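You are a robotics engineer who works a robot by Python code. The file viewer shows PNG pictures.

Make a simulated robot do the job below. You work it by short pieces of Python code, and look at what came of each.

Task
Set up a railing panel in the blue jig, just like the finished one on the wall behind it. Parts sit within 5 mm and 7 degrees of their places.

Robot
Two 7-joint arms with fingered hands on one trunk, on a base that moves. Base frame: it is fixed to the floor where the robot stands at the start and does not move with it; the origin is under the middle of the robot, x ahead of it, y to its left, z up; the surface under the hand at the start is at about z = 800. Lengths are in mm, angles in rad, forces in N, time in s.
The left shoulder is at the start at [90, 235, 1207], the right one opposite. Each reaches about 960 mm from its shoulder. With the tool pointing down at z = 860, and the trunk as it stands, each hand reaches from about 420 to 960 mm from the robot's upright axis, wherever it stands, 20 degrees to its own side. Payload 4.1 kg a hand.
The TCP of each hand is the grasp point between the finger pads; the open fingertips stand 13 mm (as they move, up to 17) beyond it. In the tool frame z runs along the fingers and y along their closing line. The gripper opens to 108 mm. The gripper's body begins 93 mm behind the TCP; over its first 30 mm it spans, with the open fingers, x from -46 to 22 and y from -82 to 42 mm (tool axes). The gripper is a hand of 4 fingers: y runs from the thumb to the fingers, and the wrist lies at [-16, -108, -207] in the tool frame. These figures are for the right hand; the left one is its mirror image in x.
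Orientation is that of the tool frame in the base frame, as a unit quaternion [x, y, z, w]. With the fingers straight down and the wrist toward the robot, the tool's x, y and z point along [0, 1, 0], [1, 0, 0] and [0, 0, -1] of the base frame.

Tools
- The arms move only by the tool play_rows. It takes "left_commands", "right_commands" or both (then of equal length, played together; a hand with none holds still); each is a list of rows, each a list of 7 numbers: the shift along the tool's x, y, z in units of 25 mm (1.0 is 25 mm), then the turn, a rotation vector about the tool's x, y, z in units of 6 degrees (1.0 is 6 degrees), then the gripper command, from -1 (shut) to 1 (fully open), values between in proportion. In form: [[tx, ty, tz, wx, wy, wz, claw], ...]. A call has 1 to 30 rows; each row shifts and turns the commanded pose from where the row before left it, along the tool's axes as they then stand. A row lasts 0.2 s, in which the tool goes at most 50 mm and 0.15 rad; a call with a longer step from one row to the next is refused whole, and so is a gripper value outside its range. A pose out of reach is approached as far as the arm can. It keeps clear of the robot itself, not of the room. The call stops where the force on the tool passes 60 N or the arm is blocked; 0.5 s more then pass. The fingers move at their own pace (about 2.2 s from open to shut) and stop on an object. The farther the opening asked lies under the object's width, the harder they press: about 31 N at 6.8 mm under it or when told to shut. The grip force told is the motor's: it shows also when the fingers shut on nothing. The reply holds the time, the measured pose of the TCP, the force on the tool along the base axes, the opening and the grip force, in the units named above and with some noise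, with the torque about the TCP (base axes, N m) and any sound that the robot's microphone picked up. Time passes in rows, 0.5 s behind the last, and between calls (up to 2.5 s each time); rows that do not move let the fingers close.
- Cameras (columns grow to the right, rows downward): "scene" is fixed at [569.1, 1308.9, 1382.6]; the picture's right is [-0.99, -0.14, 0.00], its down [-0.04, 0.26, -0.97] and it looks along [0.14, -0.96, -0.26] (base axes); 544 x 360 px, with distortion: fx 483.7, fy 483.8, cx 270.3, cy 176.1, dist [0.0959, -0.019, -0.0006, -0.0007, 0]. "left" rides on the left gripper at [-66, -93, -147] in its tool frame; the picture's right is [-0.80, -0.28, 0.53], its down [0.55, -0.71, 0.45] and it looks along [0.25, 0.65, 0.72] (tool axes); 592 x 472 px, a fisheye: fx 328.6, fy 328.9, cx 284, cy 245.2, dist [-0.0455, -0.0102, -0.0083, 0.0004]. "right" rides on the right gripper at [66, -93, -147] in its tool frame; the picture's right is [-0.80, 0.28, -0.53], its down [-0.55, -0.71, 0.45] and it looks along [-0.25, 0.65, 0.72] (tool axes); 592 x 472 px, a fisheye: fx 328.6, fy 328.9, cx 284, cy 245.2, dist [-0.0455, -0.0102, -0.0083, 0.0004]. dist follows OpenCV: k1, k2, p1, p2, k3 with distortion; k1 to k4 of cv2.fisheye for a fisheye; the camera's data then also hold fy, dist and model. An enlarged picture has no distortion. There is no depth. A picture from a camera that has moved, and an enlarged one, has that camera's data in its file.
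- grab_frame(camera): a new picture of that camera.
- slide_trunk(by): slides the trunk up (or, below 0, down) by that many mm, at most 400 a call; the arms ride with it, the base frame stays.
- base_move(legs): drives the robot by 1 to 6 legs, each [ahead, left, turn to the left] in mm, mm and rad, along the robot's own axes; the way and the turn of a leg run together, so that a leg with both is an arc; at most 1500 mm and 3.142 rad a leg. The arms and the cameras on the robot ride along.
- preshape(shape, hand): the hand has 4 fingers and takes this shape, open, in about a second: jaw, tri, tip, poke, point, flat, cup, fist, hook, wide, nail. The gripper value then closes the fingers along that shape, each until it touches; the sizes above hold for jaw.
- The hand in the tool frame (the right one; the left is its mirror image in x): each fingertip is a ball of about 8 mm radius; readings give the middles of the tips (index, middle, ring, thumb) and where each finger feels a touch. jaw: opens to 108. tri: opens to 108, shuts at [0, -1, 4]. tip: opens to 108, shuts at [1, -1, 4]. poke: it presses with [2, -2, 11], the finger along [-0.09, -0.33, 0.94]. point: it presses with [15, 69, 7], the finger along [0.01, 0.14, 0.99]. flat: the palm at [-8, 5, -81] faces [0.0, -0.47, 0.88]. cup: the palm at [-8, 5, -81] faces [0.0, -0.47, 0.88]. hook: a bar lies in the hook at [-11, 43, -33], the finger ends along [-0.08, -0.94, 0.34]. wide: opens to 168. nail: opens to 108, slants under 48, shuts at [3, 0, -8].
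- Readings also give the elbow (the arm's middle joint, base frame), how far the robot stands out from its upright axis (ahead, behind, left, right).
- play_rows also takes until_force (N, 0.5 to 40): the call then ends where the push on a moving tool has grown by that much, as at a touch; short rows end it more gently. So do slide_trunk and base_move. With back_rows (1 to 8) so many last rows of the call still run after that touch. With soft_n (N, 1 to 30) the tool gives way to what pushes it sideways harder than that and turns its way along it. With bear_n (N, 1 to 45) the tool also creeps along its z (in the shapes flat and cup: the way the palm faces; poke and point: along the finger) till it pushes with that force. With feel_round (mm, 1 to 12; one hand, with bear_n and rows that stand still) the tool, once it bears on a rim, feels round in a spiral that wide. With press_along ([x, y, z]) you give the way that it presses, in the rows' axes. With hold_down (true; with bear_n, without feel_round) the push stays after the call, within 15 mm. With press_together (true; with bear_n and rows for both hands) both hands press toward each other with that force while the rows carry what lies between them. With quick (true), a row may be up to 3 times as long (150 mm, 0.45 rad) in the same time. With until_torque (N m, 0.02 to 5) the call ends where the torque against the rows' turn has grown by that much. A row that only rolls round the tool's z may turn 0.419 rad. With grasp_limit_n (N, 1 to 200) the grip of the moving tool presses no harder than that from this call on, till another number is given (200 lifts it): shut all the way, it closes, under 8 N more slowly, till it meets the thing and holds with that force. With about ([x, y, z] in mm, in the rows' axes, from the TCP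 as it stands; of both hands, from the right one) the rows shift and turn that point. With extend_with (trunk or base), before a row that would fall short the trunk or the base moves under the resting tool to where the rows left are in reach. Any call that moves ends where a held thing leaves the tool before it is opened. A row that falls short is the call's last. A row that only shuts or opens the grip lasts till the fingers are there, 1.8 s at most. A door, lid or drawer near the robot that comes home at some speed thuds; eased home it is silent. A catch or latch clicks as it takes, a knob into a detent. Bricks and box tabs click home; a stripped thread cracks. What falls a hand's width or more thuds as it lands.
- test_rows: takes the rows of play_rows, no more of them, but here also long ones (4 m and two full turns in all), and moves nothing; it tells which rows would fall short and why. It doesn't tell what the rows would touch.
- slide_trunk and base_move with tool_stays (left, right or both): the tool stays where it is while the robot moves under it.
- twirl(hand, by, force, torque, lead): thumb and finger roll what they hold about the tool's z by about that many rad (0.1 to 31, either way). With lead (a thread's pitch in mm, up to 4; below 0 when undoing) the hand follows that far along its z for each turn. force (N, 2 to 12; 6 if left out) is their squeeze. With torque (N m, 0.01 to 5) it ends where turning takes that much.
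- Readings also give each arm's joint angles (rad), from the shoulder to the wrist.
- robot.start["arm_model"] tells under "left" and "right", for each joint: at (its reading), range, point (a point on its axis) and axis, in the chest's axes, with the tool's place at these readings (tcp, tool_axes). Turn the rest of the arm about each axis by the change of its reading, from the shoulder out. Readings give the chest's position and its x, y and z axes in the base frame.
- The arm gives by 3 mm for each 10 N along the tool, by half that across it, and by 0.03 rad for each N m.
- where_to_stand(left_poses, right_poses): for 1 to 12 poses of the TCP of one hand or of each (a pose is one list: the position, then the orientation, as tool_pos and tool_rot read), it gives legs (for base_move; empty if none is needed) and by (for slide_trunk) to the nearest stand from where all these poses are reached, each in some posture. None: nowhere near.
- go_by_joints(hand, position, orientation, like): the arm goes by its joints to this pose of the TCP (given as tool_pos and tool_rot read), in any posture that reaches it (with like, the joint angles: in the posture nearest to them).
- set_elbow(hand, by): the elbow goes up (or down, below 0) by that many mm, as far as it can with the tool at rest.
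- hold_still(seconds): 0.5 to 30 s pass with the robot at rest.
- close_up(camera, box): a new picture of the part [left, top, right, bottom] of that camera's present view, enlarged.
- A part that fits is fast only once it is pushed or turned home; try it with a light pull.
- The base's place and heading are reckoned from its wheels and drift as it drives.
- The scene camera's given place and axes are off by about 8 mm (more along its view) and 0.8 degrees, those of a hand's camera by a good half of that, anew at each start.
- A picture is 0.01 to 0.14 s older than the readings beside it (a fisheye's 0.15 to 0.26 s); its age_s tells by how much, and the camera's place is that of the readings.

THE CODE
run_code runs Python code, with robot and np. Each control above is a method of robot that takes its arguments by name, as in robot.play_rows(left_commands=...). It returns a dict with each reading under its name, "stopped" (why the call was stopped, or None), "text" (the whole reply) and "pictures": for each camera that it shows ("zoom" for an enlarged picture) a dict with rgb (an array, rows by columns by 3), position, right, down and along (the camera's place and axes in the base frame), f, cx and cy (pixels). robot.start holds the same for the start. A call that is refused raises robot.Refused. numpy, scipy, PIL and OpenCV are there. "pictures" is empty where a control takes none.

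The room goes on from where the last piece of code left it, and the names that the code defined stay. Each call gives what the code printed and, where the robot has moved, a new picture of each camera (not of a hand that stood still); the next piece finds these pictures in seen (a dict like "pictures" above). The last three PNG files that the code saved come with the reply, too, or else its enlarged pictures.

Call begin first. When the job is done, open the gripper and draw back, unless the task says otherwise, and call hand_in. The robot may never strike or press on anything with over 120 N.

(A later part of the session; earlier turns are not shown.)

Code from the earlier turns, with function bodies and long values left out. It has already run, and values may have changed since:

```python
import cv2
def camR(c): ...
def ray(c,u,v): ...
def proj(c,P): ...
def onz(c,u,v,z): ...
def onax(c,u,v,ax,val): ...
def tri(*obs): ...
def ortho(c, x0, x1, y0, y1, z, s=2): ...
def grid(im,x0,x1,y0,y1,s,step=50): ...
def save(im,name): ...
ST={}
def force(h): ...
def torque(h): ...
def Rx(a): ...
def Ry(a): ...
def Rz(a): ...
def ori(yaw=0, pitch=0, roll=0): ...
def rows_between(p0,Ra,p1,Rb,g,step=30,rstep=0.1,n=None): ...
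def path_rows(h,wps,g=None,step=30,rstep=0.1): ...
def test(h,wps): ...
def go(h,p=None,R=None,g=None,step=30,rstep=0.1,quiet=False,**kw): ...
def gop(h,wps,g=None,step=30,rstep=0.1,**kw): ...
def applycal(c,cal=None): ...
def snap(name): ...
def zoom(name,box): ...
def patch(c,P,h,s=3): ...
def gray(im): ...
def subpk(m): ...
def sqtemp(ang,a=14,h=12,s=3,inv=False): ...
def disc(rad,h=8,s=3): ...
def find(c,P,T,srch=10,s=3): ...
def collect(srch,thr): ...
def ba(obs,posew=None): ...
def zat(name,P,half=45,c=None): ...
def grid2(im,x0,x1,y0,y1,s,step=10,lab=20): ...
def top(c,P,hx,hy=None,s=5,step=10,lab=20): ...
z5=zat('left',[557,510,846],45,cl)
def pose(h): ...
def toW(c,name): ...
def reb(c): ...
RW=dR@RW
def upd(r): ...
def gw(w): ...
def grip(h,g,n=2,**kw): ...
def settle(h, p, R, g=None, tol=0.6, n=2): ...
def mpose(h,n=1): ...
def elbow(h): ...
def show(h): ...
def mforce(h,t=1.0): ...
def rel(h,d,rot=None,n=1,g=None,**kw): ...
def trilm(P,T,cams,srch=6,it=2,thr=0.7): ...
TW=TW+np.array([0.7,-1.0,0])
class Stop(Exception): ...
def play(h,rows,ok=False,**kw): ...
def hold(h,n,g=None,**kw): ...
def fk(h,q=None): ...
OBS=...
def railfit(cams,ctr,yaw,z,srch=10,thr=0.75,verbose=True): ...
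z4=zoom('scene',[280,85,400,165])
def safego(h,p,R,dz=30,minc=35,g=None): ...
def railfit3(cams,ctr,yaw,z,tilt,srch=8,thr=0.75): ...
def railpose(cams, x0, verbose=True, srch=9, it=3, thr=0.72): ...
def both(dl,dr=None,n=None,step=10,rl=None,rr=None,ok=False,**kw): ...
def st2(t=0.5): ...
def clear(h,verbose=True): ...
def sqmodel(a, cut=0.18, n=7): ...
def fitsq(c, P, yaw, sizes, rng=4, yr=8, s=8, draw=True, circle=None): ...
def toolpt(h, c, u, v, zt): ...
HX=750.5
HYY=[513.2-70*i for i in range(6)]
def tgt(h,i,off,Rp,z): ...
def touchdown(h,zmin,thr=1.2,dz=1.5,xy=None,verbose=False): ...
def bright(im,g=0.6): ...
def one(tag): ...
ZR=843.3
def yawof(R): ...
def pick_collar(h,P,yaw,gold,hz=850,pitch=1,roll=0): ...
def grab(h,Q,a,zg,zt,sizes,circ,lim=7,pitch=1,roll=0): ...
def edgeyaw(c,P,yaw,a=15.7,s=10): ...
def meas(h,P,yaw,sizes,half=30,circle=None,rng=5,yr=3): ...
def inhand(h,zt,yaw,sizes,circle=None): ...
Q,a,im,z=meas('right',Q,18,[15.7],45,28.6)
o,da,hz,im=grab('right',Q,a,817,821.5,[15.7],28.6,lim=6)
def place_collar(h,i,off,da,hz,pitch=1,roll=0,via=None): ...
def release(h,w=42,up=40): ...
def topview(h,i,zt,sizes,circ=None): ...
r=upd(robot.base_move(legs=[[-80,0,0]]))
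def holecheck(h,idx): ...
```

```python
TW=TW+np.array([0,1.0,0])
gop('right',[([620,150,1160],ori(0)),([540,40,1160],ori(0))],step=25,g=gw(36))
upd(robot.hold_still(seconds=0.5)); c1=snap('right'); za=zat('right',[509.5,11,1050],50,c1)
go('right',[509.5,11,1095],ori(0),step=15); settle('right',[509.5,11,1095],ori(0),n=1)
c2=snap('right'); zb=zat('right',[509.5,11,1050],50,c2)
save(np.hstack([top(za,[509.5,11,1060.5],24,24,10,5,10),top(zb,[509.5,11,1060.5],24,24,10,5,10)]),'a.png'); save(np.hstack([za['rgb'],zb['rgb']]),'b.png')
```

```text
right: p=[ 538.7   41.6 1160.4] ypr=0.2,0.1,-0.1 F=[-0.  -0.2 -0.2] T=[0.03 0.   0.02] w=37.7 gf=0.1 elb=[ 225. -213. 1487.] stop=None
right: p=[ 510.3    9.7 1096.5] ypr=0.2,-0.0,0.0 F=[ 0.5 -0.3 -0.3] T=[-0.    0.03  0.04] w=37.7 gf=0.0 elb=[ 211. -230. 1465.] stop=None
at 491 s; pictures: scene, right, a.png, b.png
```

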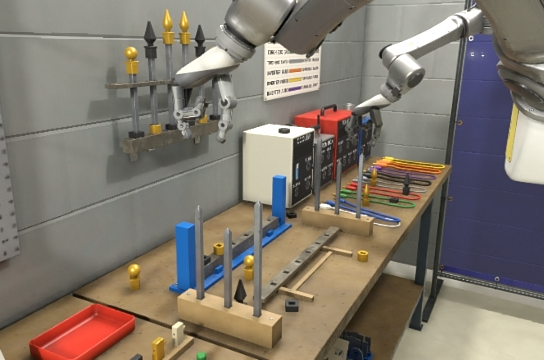

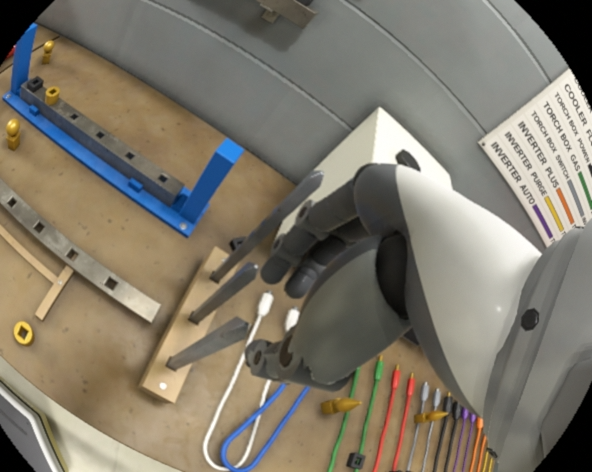

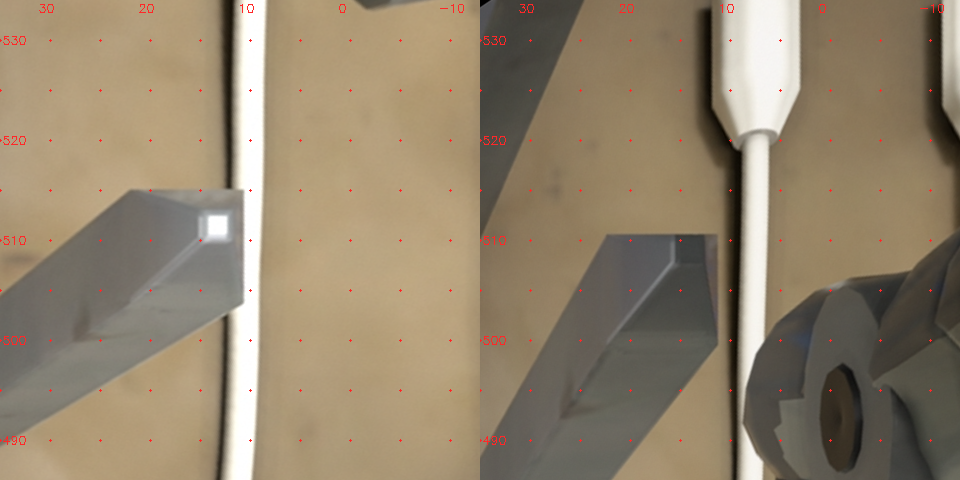

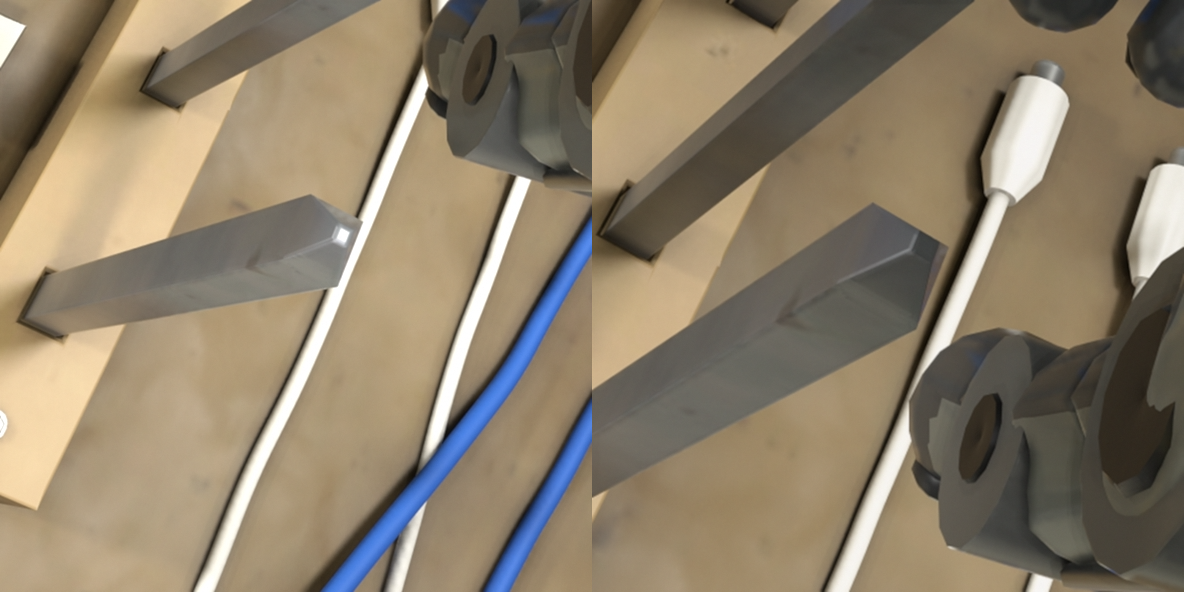

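```python
Pg=np.array([511,12.5,1030.])
go('right',Pg,ori(0),step=10); settle('right',Pg,ori(0),n=1,tol=1); show('right')
hold('right',7,-1,grasp_limit_n=12); show('right'); print(ST.get('right_touch'),ST['right_fingertips'])
ZG=pose('right')[0][2]
for i in range(3):
    rel('right',[0,0,25],n=5); F=mforce('right',0.5); print(pose('right')[0].round(1),F.round(1),ST['right_width'],ST.get('right_touch'))
del OBS['R3']
cs=snap('scene'); zs=zat('scene',[510,12,880],22,cs)
c=snap('right'); z=zat('right',[510,12,880],22,c)
```

```text
right: p=[ 511.4   12.2 1027.6] ypr=0.2,-0.1,-0.3 F=[ 0.  -0.6  0.2] T=[0.03 0.02 0.03] w=37.7 gf=0.0 elb=[ 246. -221. 1439.] stop=None
right: p=[ 510.4   11.3 1030.7] ypr=-0.2,-0.0,0.2 F=[-0.6  1.2  0. ] T=[-0.01 -0.   -0.02] w=37.7 gf=0.0 elb=[ 245. -222. 1442.] stop=None
right: p=[ 510.6   11.4 1030.6] ypr=-0.3,0.0,0.3 F=[ 0.9 -0.  -0.4] T=[-0.01 -0.03 -0.04] w=5.6 gf=5.6 elb=[ 245. -222. 1442.] stop=None
[[9.2, 4.4, 5.0], None, None, [1.1, -6.5, 3.0]] [[10.6, 9.0, 5.3], [-10.4, 2.8, 2.7], [-26.6, -5.8, -69.9], [0.2, -14.2, 2.8]]
[ 511.5   10.6 1054.7] [-0.4 -0.3 -3.8] 0.0 [[9.9, 6.5, 5.0], None, None, [1.1, -5.2, 2.8]]
[ 510.4   10.8 1079.5] [ 0.2 -0.3 -4.2] 0.0 [[9.8, 5.3, 4.6], None, None, [1.1, -5.1, 4.4]]
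[ 510.8   11.6 1104. ] [-0.1  0.  -2.3] 0.0 [[10.1, 5.5, 4.5], [-4.0, -5.0, 4.2], None, [0.3, -5.5, 3.8]]
at 503 s; pictures: scene, right, 728_zoom.png, 730_zoom.png
```

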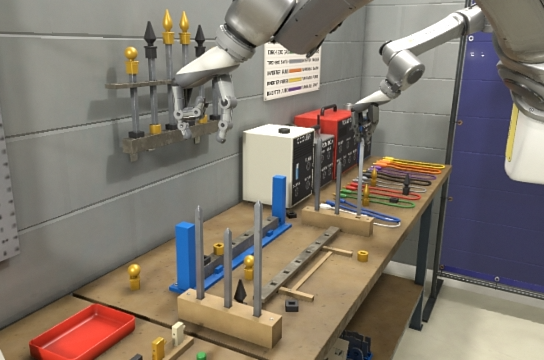

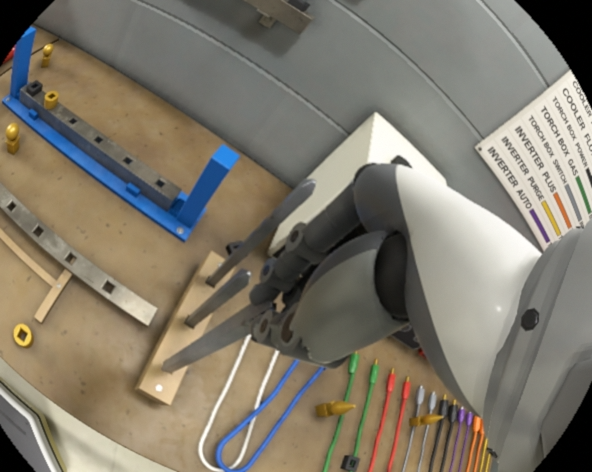

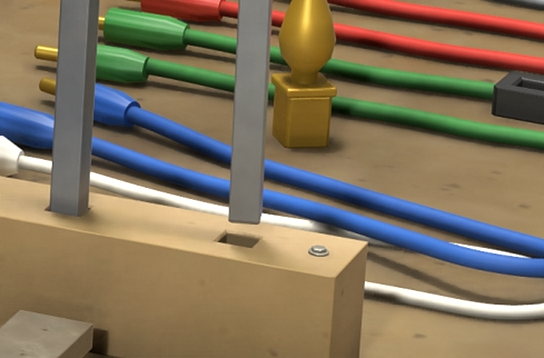

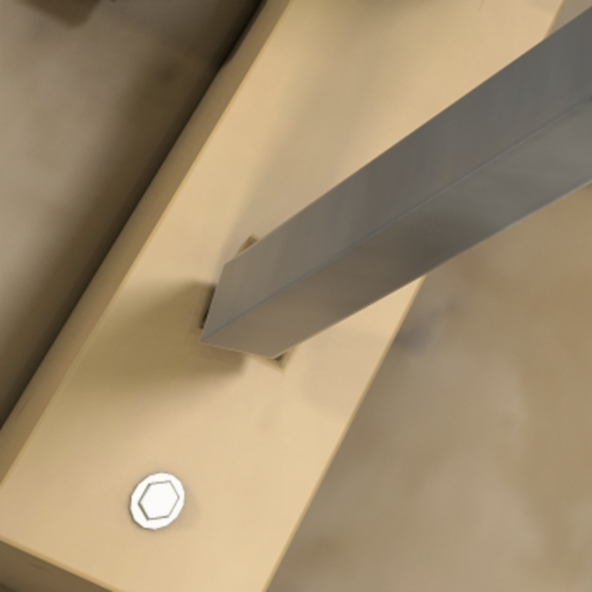

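```python
for i in range(3):
    F=mforce('right',1); print(F.round(1),ST.get('right_touch'))
    c=snap('right'); z=zat('right',[510,12,860],22,c); cs=snap('scene'); zs=zat('scene',[510,12,880],22,cs)
    if i==0: z_0,zs_0=z,zs
save(np.hstack([top(z,[510,12,853],20,20,12,5,10),top(z,[510,12,865],20,20,12,5,10),top(z_0,[510,12,865],20,20,12,5,10)]),'a.png')
save(np.hstack([zs_0['rgb'],zs['rgb']]),'b.png')
zz=zoom('right',[220,240,340,360]); save(bright(zz['rgb']),'c.png')
```

```text
[-0.  -0.1 -2.5] [[8.9, 5.2, 4.5], None, None, [0.8, -5.5, 5.3]]
[-0.2 -0.1  1.2] [[8.9, 5.2, 4.5], None, None, [0.8, -5.5, 5.3]]
[ 0.  -0.4  0.3] [[8.9, 5.2, 4.5], None, None, [0.8, -5.5, 5.3]]
at 507 s; pictures: scene, a.png, b.png, c.png
```

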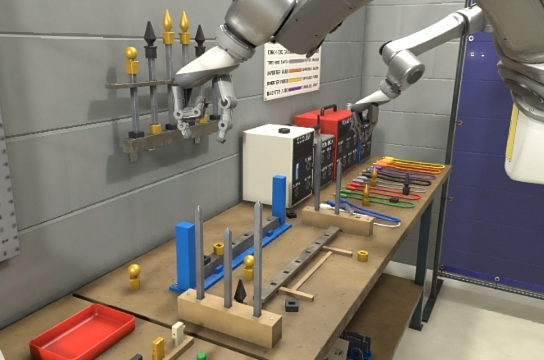

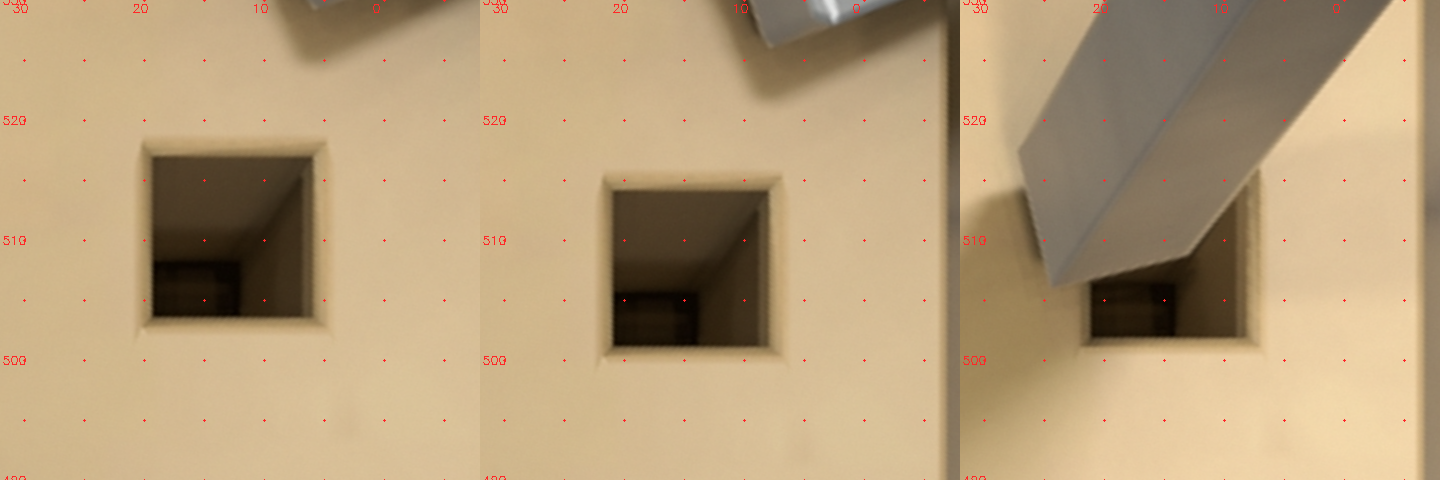

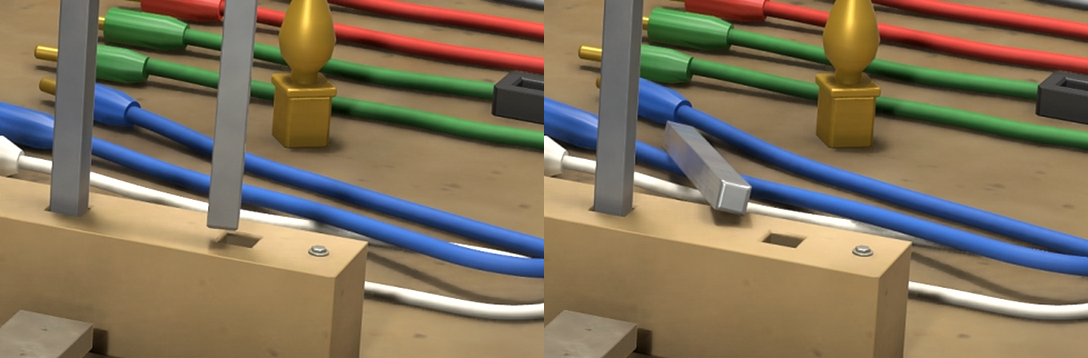

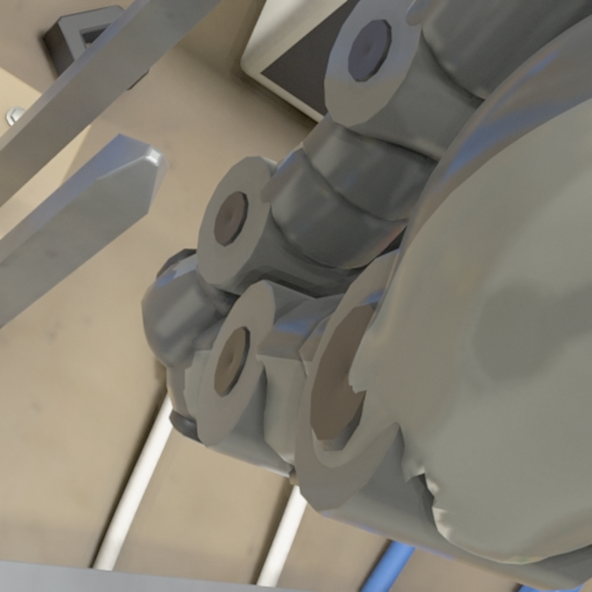

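```python
hold('right',2,gw(40),ok=True)
go('right',[520,-60,1150],ori(-30,-15),step=20,ok=True); go('right',[520,-130,1150],ori(-35,-15),step=20); upd(robot.hold_still(seconds=0.5))
c1=snap('right'); z1=zat('right',[570,-100,830],100,c1)
go('right',[560,-250,1120],ori(-45,-15),step=20); upd(robot.hold_still(seconds=0.5))
c2=snap('right'); z2=zat('right',[570,-100,830],110,c2)
save(np.hstack([z1['rgb'],z2['rgb']]),'a.png')
save(grid(ortho(c2,380,880,-450,100,800,1.6),380,880,-450,100,1.6),'b.png')
```

```text
right: p=[ 522.4  -59.1 1150.8] ypr=-30.0,-15.2,0.1 F=[ 0.2  0.1 -0.4] T=[0.01 0.01 0.01] w=38.9 gf=0.1 elb=[ 204. -229. 1480.] stop=None
right: p=[ 517.9 -131.2 1150.7] ypr=-34.6,-14.8,-0.1 F=[ 0.5 -0.6  0.1] T=[0.02 0.01 0.  ] w=38.9 gf=0.1 elb=[ 172. -242. 1472.] stop=None
right: p=[ 560.6 -251.3 1119.5] ypr=-45.1,-15.0,-0.1 F=[ 0.7  0.4 -0.4] T=[-0.    0.03  0.  ] w=38.9 gf=0.1 elb=[ 191. -239. 1455.] stop=None
at 514 s; pictures: scene, right, a.png, b.png
```

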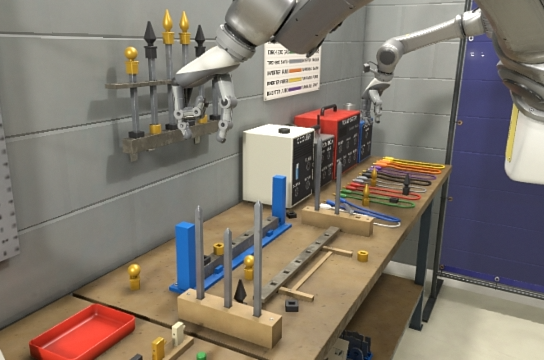

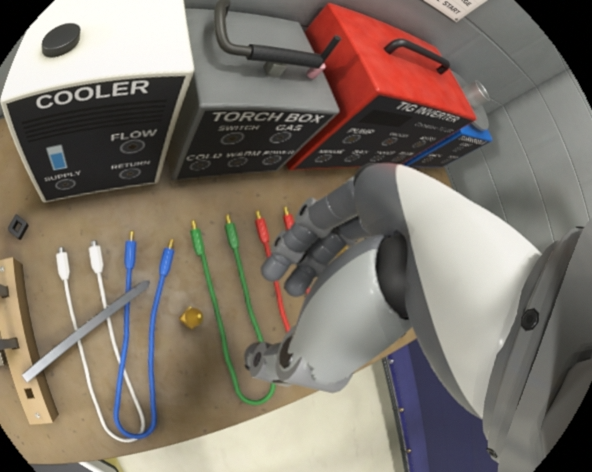

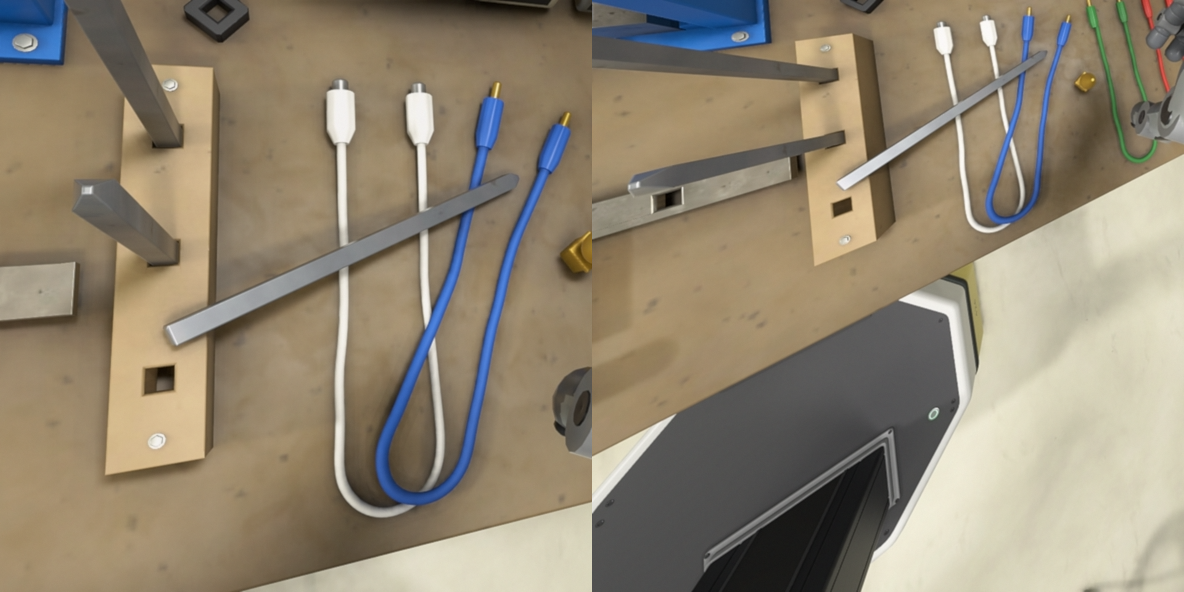

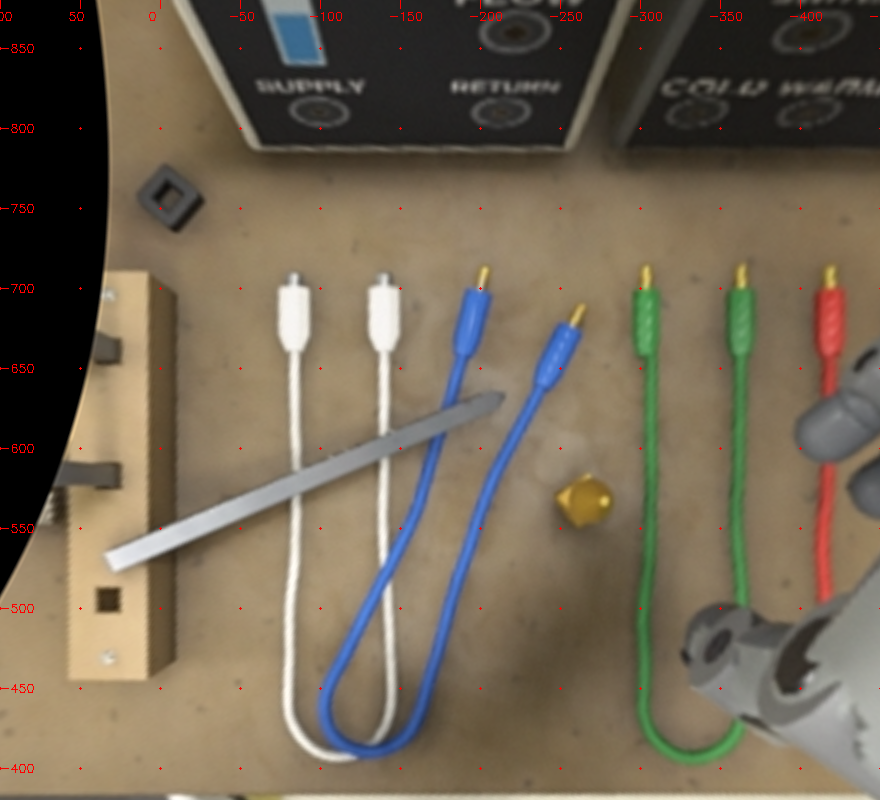

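```python
print('foot top corners',tri((z1,164,326),(z2,837-592,182)),tri((z1,176,346),(z2,844-592,190)),'tip',tri((z1,518,179),(z2,1046-592,52)))
wp=[([520,-380,1050],ori(-45,-15))]
print(test('right',wp)); gop('right',wp,step=20); upd(robot.hold_still(seconds=0.5))
c3=snap('right'); z3=zat('right',[487,-355,810],30,c3)
wp=[([520,-530,1050],ori(-55,-15))]
print(test('right',wp)); gop('right',wp,step=20); upd(robot.hold_still(seconds=0.5))
c4=snap('right'); z4=zat('right',[487,-355,810],30,c4); z5=zat('right',[540,-500,830],80,c4)
save(np.hstack([z3['rgb'],z4['rgb'],z5['rgb']]),'a.png')
save(grid(ortho(c4,380,780,-700,-200,800,2),380,780,-700,-200,2),'b.png')
zs=zoom('scene',[350,160,430,213]); save(zs['rgb'],'c.png')
```

```text
foot top corners (array([537.82,   9.97, 856.57]), array([0.09, 0.09])) (array([527.18,   4.25, 859.08]), array([0.88, 0.88])) tip (array([ 630.09, -214.52,  802.92]), array([0.9, 0.9]))
every row is in reach
right fingertips at the last pose, as now bent (base frame): [[385.0, -559.0, 1041.0], [369.0, -567.0, 1041.0], [345.0, -559.0, 1112.0], [351.0, -516.0, 1056.0]]
right: p=[ 524.4 -379.7 1049.8] ypr=-44.9,-14.6,0.0 F=[0. 0. 0.] T=[0. 0. 0.] w=38.9 gf=0.1 elb=[ 184. -251. 1413.] stop=None
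right hand would fall short: row 2 (row 2: joint 7 at its end (1 is at the shoulder); short by 42.0 mm and 0.052 rad; another posture of the arm reaches the last pose; with extend_with the robot looks for a place from which the rows are in reach)
right fingertips at the last pose, as now bent (base frame): [[327.0, -703.0, 1041.0], [310.0, -707.0, 1041.0], [288.0, -696.0, 1112.0], [302.0, -654.0, 1056.0]]
!! right hand out of reach, approached as far as the arm can row 6 (row 6: joint 7 at its end (1 is at the shoulder); short by 6.0 mm and 0.0 rad)
right: p=[ 519.4 -488.8 1050.4] ypr=-52.3,-15.2,-0.2 F=[-0.7 -0.2  0.5] T=[ 0.04  0.01 -0.01] w=38.9 gf=0.1 elb=[ 218. -248. 1335.] stop=None
Traceback (most recent call last):
  File "code76", line 7, in <module>
    print(test('right',wp)); gop('right',wp,step=20); upd(robot.hold_still(seconds=0.5))
                             ~~~^^^^^^^^^^^^^^^^^^^^
  File "code5", line 55, in gop
    r=play(h,path_rows(h,wps,g,step,rstep),**kw); show(h); return r
  File "code33", line 10, in play
    if short and not ok: show(h); raise Stop(str(r[short[0]]))
                                  ^^^^^^^^^^^^^^^^^^^^^^^^^^^^
Stop: row 6 (row 6: joint 7 at its end (1 is at the shoulder); short by 6.0 mm and 0.0 rad)
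at 519 s; pictures: scene, right, 764_zoom.png
```

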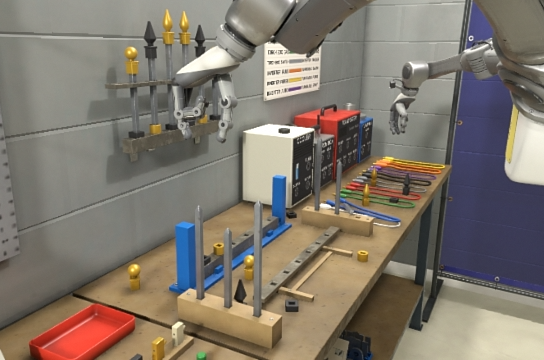

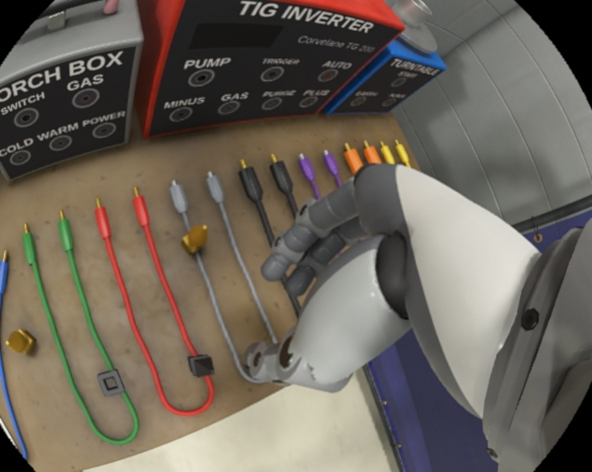

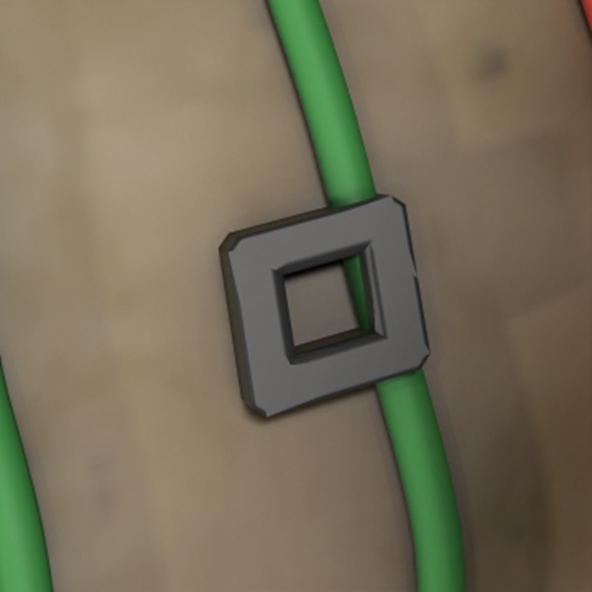

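```python
upd(robot.hold_still(seconds=0.5))
c4=snap('right'); z4=zat('right',[487,-355,810],30,c4); z5=zat('right',[470,-470,830],30,c4); z6=zat('right',[615,-525,830],30,c4)
save(np.hstack([z4['rgb'],z5['rgb'],z6['rgb']]),'a.png')
save(grid(ortho(c4,380,780,-700,-200,800,2),380,780,-700,-200,2),'b.png')
zs=zoom('scene',[350,160,430,213]); save(zs['rgb'],'c.png')
for z in(z3,z4):
    Q,a,im=fitsq(z,[487,-355,814],0,[28,15.7],rng=6); print(Q,a,edgeyaw(z,Q,a))
for yw_ in (0,-90): print(yw_,test('right',[([487,-355,950],ori(yw_)),([487,-355,815],ori(yw_))]))
```

```text
[ 483.7  -354.85  814.  ] -3.5 -3.7
[ 483.85 -355.75  814.  ] -2.75 -3.1
0 right hand would fall short: row 1, 2, 3, 4, 5, 6 (row 1: joint 7 at its end (1 is at the shoulder); short by 14.0 mm and 0.087 rad; another posture of the arm reaches the last pose; with extend_with the robot looks for a place from which the rows are in reach)
right fingertips at the last pose, as now bent (base frame): [[372.0, -503.0, 812.0], [366.0, -520.0, 812.0], [326.0, -526.0, 876.0], [315.0, -495.0, 813.0]]
-90 every row is in reach
right fingertips at the last pose, as now bent (base frame): [[342.0, -532.0, 812.0], [325.0, -526.0, 812.0], [319.0, -487.0, 876.0], [350.0, -476.0, 813.0]]
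at 520 s; pictures: scene, a.png, b.png, c.png
```

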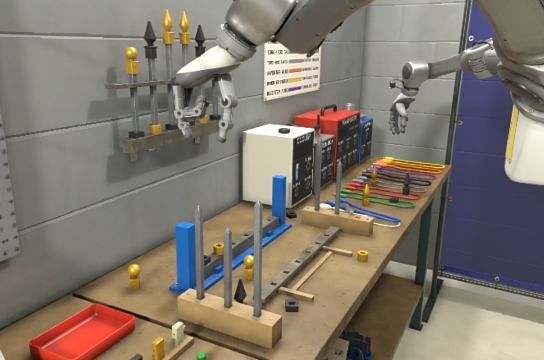

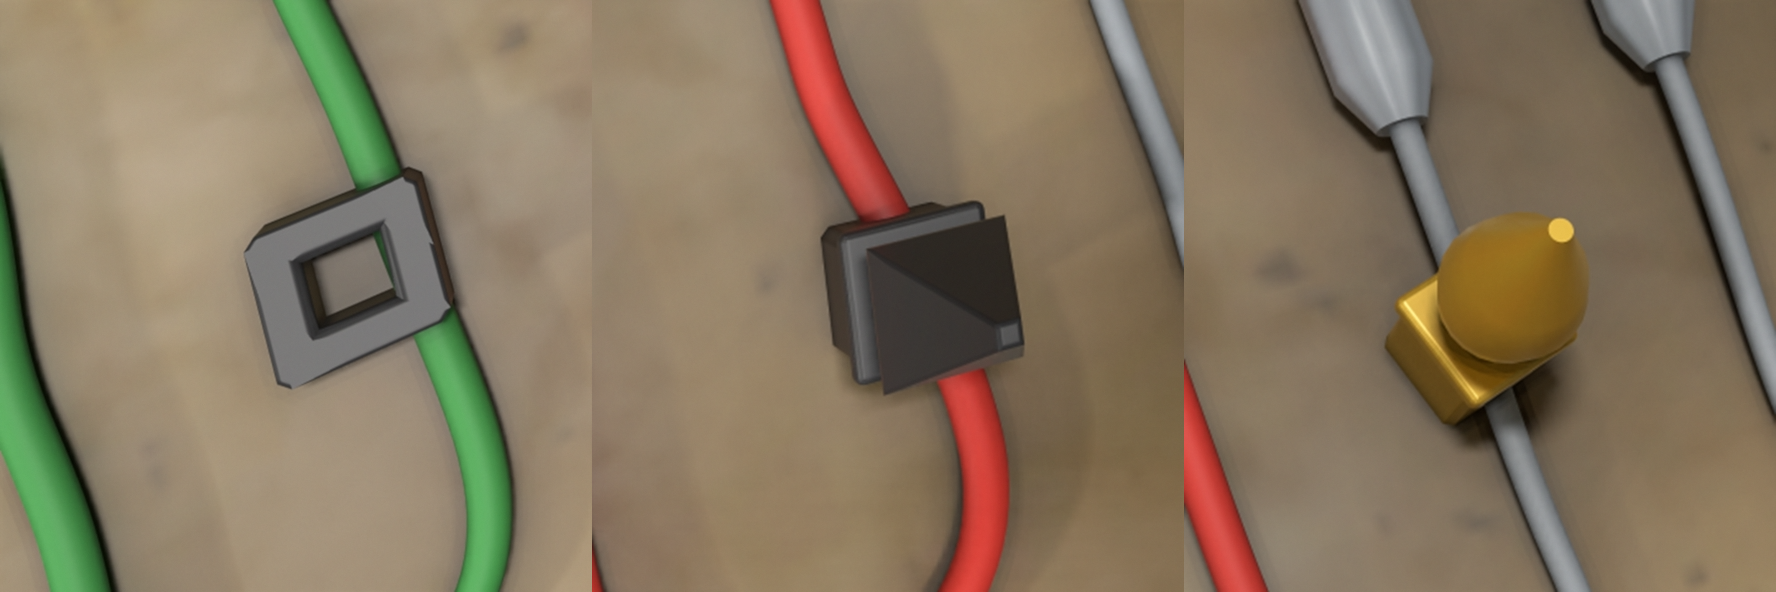

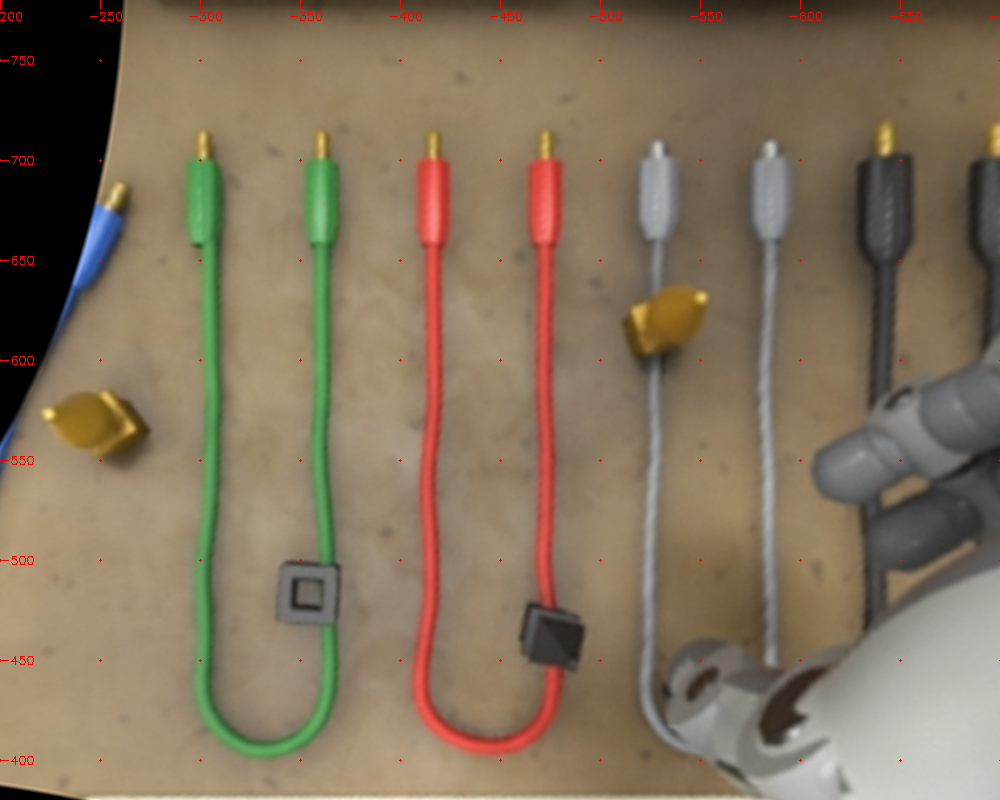

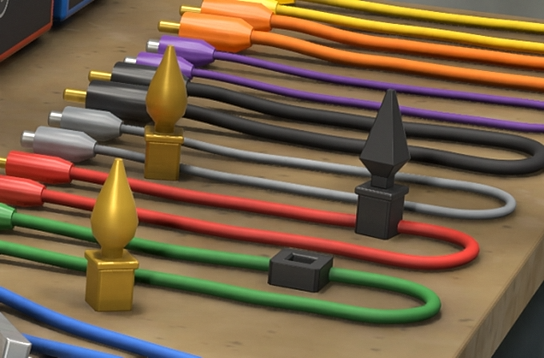

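```python
go('right',[484,-355,950],ori(-93.4,1),step=20,g=gw(46))
Q,a,im=pick_collar('right',[483.8,-355.3],-93.4,False); save(im,'a.png')
if np.hypot(Q[0]-483.8,Q[1]+355.3)<4:
    o,da,hz,im2=grab('right',(Q+[483.8,-355.3,814])/2,a,815.5,814,[28,15.7],None,lim=7); print(o,da,hz); save(np.hstack([im,im2]),'a.png')
```

```text
right: p=[ 483.9 -352.2  951.9] ypr=-93.4,0.9,0.3 F=[-0.4  0.1 -0.6] T=[-0.02  0.    0.01] w=44.3 gf=0.1 elb=[ 206. -251. 1363.] stop=None
   clear right [(224, 'wrist', 'R2'), (234, 'fore', 'R2'), (242, 'cam', 'R2')]
hover [ 484.5  -354.45  814.  ] -93.8
right: p=[ 483.5 -355.7  816.5] ypr=-93.8,1.1,-0.2 F=[-0.3 -0.   0.6] T=[ 0.01 -0.03  0.01] w=44.3 gf=0.0 elb=[ 255. -227. 1269.] stop=None
24.7 [[8.9, 14.7, 3.9], [-10.2, 14.0, 4.2], None, [-1.1, -13.9, 2.7]]
F [ 0.05  0.28 -0.79] 25.2 [[9.4, 13.9, 3.5], [-8.1, 13.8, 3.9], None, [-1.6, -14.8, 2.4]]
in hand [0.4 1.4 2.2] yaw -93.6 hand yaw -93.8
[0.44 1.38 2.15] 0.20292205786530815 16.399999999999977
at 533 s; pictures: scene, right, a.png
```

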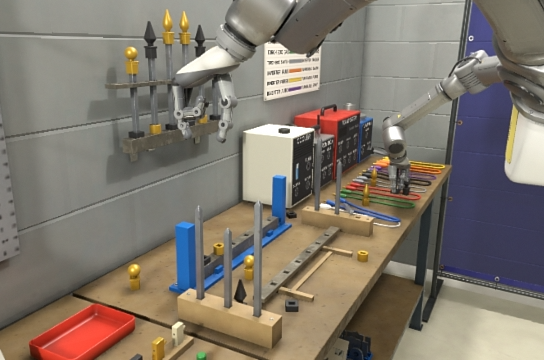

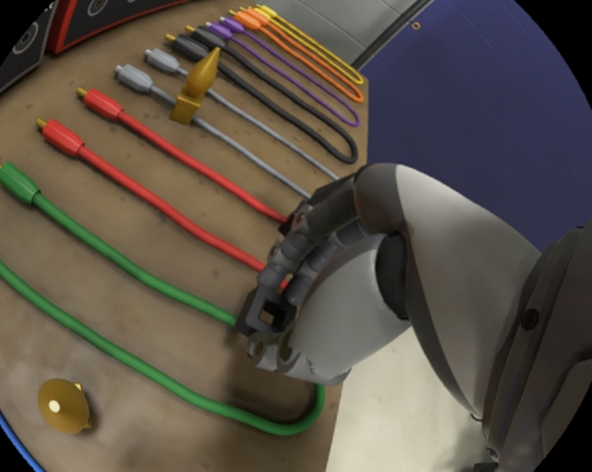

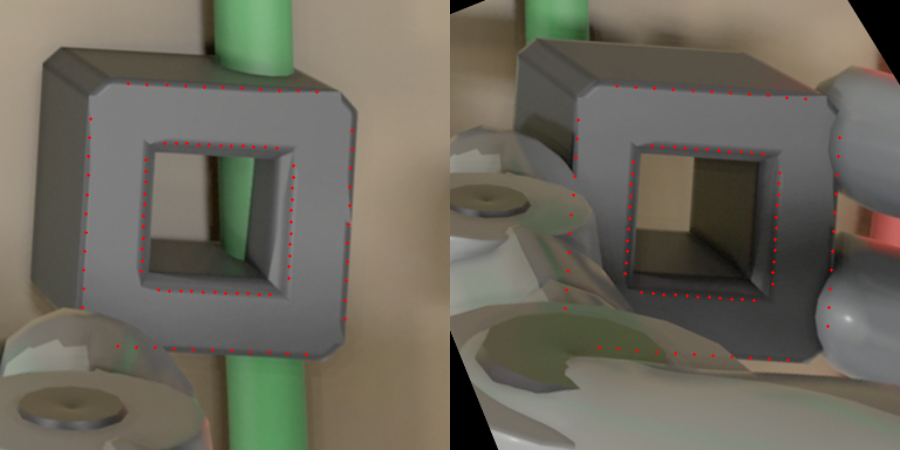

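```python
def fithole(z,P,rng=5):
    # rail hole: the top outline plus the rail's two top edges
    s=8;h=24; im=ortho(z,P[0]-h,P[0]+h,P[1]-h,P[1]+h,P[2],s)
    f=cv2.GaussianBlur(np.log(im.astype(np.float32)+12),(0,0),1.3)
    gx=np.linalg.norm(cv2.Sobel(f,cv2.CV_32F,0,1),axis=2); gy=np.linalg.norm(cv2.Sobel(f,cv2.CV_32F,1,0),axis=2)
    ix=lambda v:np.clip(np.round((h-np.asarray(v))*s).astype(int),0,im.shape[0]-1)
    g=np.arange(-rng,rng+.01,0.125); t=np.linspace(-5,5,21); t2=np.linspace(-18,18,37)
    sx=[np.sqrt(gx[ix(d+14.9),ix(t2)]).mean()+np.sqrt(gx[ix(d-14.9),ix(t2)]).mean()+0.5*np.sqrt(gx[ix(d+7.95),ix(t)]).mean()+0.5*np.sqrt(gx[ix(d-7.95),ix(t)]).mean() for d in g]; dx=g[np.argmax(sx)]
    sy=[np.sqrt(gy[ix(dx+t),ix(d+7.95)]).mean()+np.sqrt(gy[ix(dx+t),ix(d-7.95)]).mean()+0.6*np.sqrt(gy[ix(dx+t),ix(d+6.5)]).mean()+0.6*np.sqrt(gy[ix(dx+t),ix(d-6.5)]).mean() for d in g]; dy=g[np.argmax(sy)]
    im=bright(im)
    for q in sqmodel(15.9,0,9)[0]: cv2.circle(im,(int(ix(q[1]+dy)),int(ix(q[0]+dx))),1,(255,0,0),-1)
    return np.array([P[0]+dx,P[1]+dy,P[2]]),im
KIND={0:'b',1:'g',2:'b',3:'b',4:'g',5:'b'}; CH={'b':14.3,'g':21.8}
def fitcollar(h,i,c=None,half=32):
    c=snap(h) if c is None else c; P=np.array([HX,HYY[i],ZR+CH[KIND[i]]]); z=zat(h,P,half,c)
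    Q,a,im=fitsq(z,P,0,[28,15.7] if KIND[i]=='b' else [15.7],rng=6,yr=4,circle=None if KIND[i]=='b' else 28.6); return Q,bright(im)
def holeref(h,i,j):
    upd(robot.hold_still(seconds=0.5)); c=snap(h); P=np.array([HX,HYY[i],ZR]); H,im=fithole(zat(h,P,30,c),P)
    if j in PLACED: N,im2=fitcollar(h,j,c)
    else: P2=np.array([HX,HYY[j],ZR]); N,im2=fithole(zat(h,P2,30,c),P2)
    print('hole',(H-P)[:2].round(1),'ref',(N[:2]-[HX,HYY[j]]).round(1)); return (H-N)[:2],np.hstack([im,im2])
PLACED={0,1}
wp=[([484,-355,1000],None),([540,-200,1180],ori(-50,1)),([600,60,1190],ori(-10,1)),([680,300,1050],ori(0,1)),([760,335,930],ori(0,1))]
print(test('right',wp+[([750,373,860],ori(0,1))]))
gop('right',wp,step=25); print(ST['right_width'],ST.get('right_touch'))
dref,im=holeref('right',2,1); print(dref); save(im,'a.png')
```

```text
every row is in reach
right fingertips at the last pose, as now bent (base frame): [[855.0, 94.0, 858.0], [848.0, 78.0, 858.0], [818.0, 69.0, 932.0], [812.0, 99.0, 858.0]]
right: p=[763.8 334.  929.1] ypr=-0.0,1.1,0.0 F=[-0.6  0.5  0.3] T=[0.02 0.01 0.  ] w=23.8 gf=7.3 elb=[ 442.   84. 1261.] stop=None
23.8 [[9.8, 13.4, 4.0], [-10.0, 14.1, 4.5], None, [-0.4, -15.1, 3.5]]
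hole [ 1.8 -2.1] ref [ 1.5 -0.1]
[  0.25 -71.98]
at 545 s; pictures: scene, right, a.png
```

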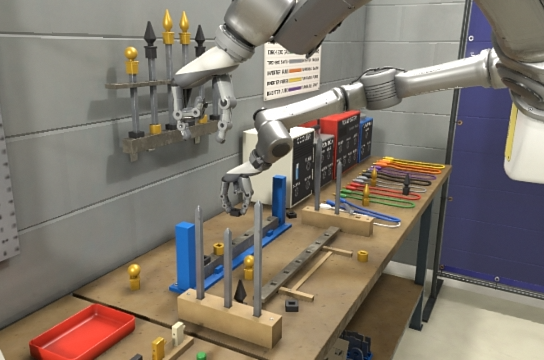

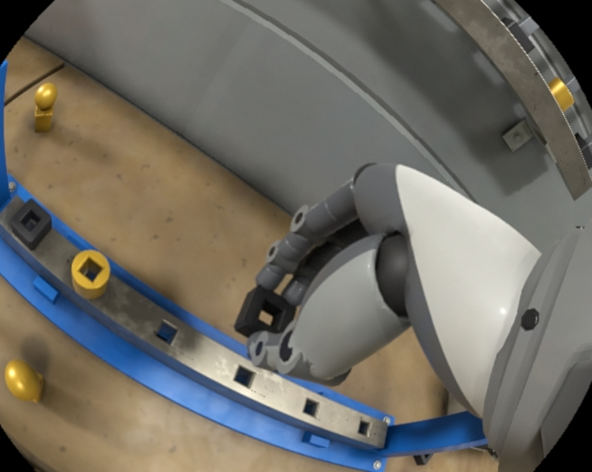

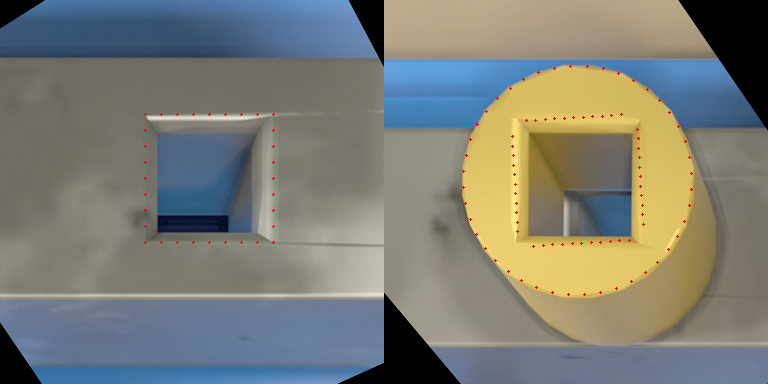

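```python
def collar_err(h,i,j,dref,ztop_tool):
    upd(robot.hold_still(seconds=0.5)); p,R=pose(h); c=snap(h)
    if j in PLACED: N,im2=fitcollar(h,j,c)
    else: P2=np.array([HX,HYY[j],ZR]); N,im2=fithole(zat(h,P2,35,c),P2)
    Pc=p+R@np.array([0,0,ztop_tool]); z=zat(h,Pc,45,c)
    C,a,im=fitsq(z,Pc,0,[28,15.7] if KIND[i]=='b' else [15.7],rng=5,yr=5,circle=None if KIND[i]=='b' else 28.6); a=edgeyaw(z,C,a)
    e=C[:2]-(N[:2]+dref); print('  err',e.round(1),'yaw',a,'p',p.round(1),'F',force(h).round(1)); return e,a,np.hstack([bright(im),im2])
def servo_collar(h,i,j,dref,hz,Rp,off=(0,0)):
    zc=ZR+hz; zt=hz-CH[KIND[i]]
    xy=np.array([HX,HYY[i]])-(Rp@np.array([off[0],off[1],0]))[:2]
    go(h,[*xy,zc+25],Rp,step=10,quiet=True)
    if clear(h)<5: raise Stop('near')
    go(h,[*xy,zc+5],Rp,step=5,quiet=True)
    F0=mforce(h,1.0)
    for k in range(12):
        e,a,im=collar_err(h,i,j,dref,zt); z=pose(h)[0][2]; F=RW@np.array(ST[h+'_mean force'])-F0
        good=np.abs(e).max()<0.75
        if good and F[2]>0.6: break
        dz=-1.5 if good else np.clip(zc+1.5-z,-2,0.5) if F[2]<0.6 else (0 if F[2]<1.5 else 0.7)
        rel(h,[*(-np.clip(e,-3,3)*0.7),dz],rot=[0,0,-a*0.7] if abs(a)>1 else None)
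    print('  final F',F.round(1)); return im
im=servo_collar('right',2,1,dref,hz,ori(-da,1),o[:2]); save(im,'a.png')
```

```text
clear right [(135, 'cam', 'postL'), (150, 'palm', 'postL'), (165, 'elbow', 'R1')]
  err [-5.1  1. ] yaw 0.2 p [747.3 373.  866.7] F [-0.8  0.2 -1.1]
  err [-2.9 -1.5] yaw 0.1 p [749.5 371.1 864.2] F [ 0.7 -0.2 -0.8]
  err [-1.2 -0.7] yaw 0.7 p [749.8 371.2 862.1] F [-0.3  0.4 -0.3]
  err [-1.4  0.4] yaw 0.2 p [751.  372.1 862.2] F [-0.3 -0.3 -0.7]
  err [ 0.8 -0.6] yaw 0.9 p [752.  372.  861.1] F [ 0.1  0.  -0.3]
  err [0.8 0.2] yaw 0.1 p [752.  372.1 860.9] F [-0.1 -0.7  1.5]
  err [-0.1 -1.4] yaw 0.5 p [752.  371.8 860.8] F [-0.5  0.7 -1. ]
  err [-0.2  0.2] yaw 0.5 p [750.9 372.9 861.1] F [ 0.4  0.3 -1. ]
  err [-0.5  0. ] yaw 0.5 p [750.9 373.4 860.4] F [0.9 0.2 1.5]
  final F [ 0.6 -0.1  2.6]
at 560 s; pictures: scene, right, a.png
```

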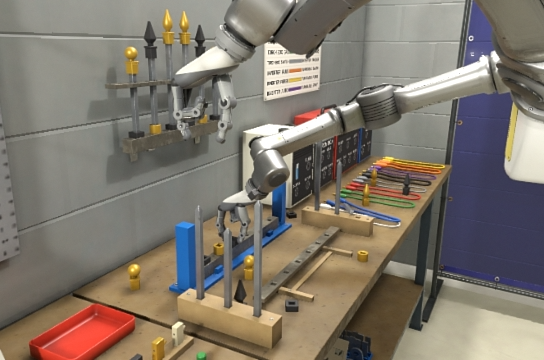

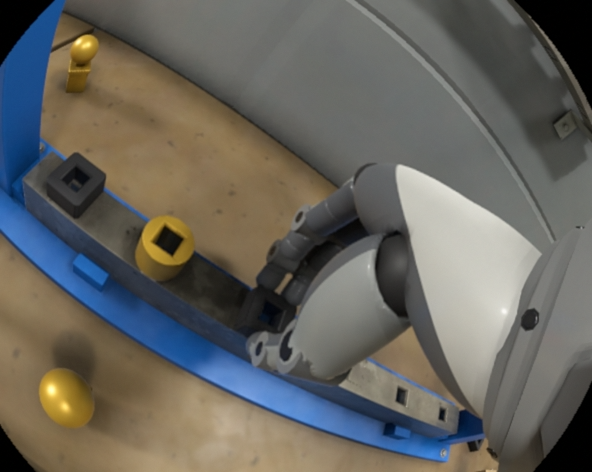

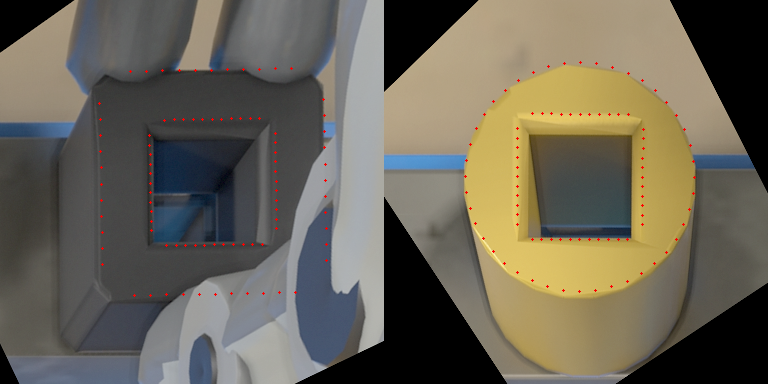

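```python
release('right'); PLACED.add(2)
save(topview('right',2,ZR+14.3,[28,15.7]),'a.png')
def survey(h,idx,free):
    c=snap(h); Hs=[]
    for i in free:
        P=np.array([HX,HYY[i],ZR]); H,_=fithole(zat(h,P,28,c),P); Hs.append((H-P)[:2]); print(' hole',i,Hs[-1].round(1))
    for i in idx:
        N,_=fitcollar(h,i,c,28); print(' collar',i,(N[:2]-[HX,HYY[i]]-Hs[0]).round(1))
survey('right',[0,1,2],[3,4])
```

```text
clear right [(169, 'elbow', 'R1'), (185, 'palm', 'postR'), (188, 'fore', 'R1')]
collar 2 [-0.4 -3.4  0. ] 0.2
 hole 3 [-0.2 -3.1]
 hole 4 [-0.2 -2.8]
 collar 0 [ 2.1 -1.1]
 collar 1 [-0.4  1.3]
 collar 2 [-0.  -0.2]
at 566 s; pictures: scene, right, a.png
```

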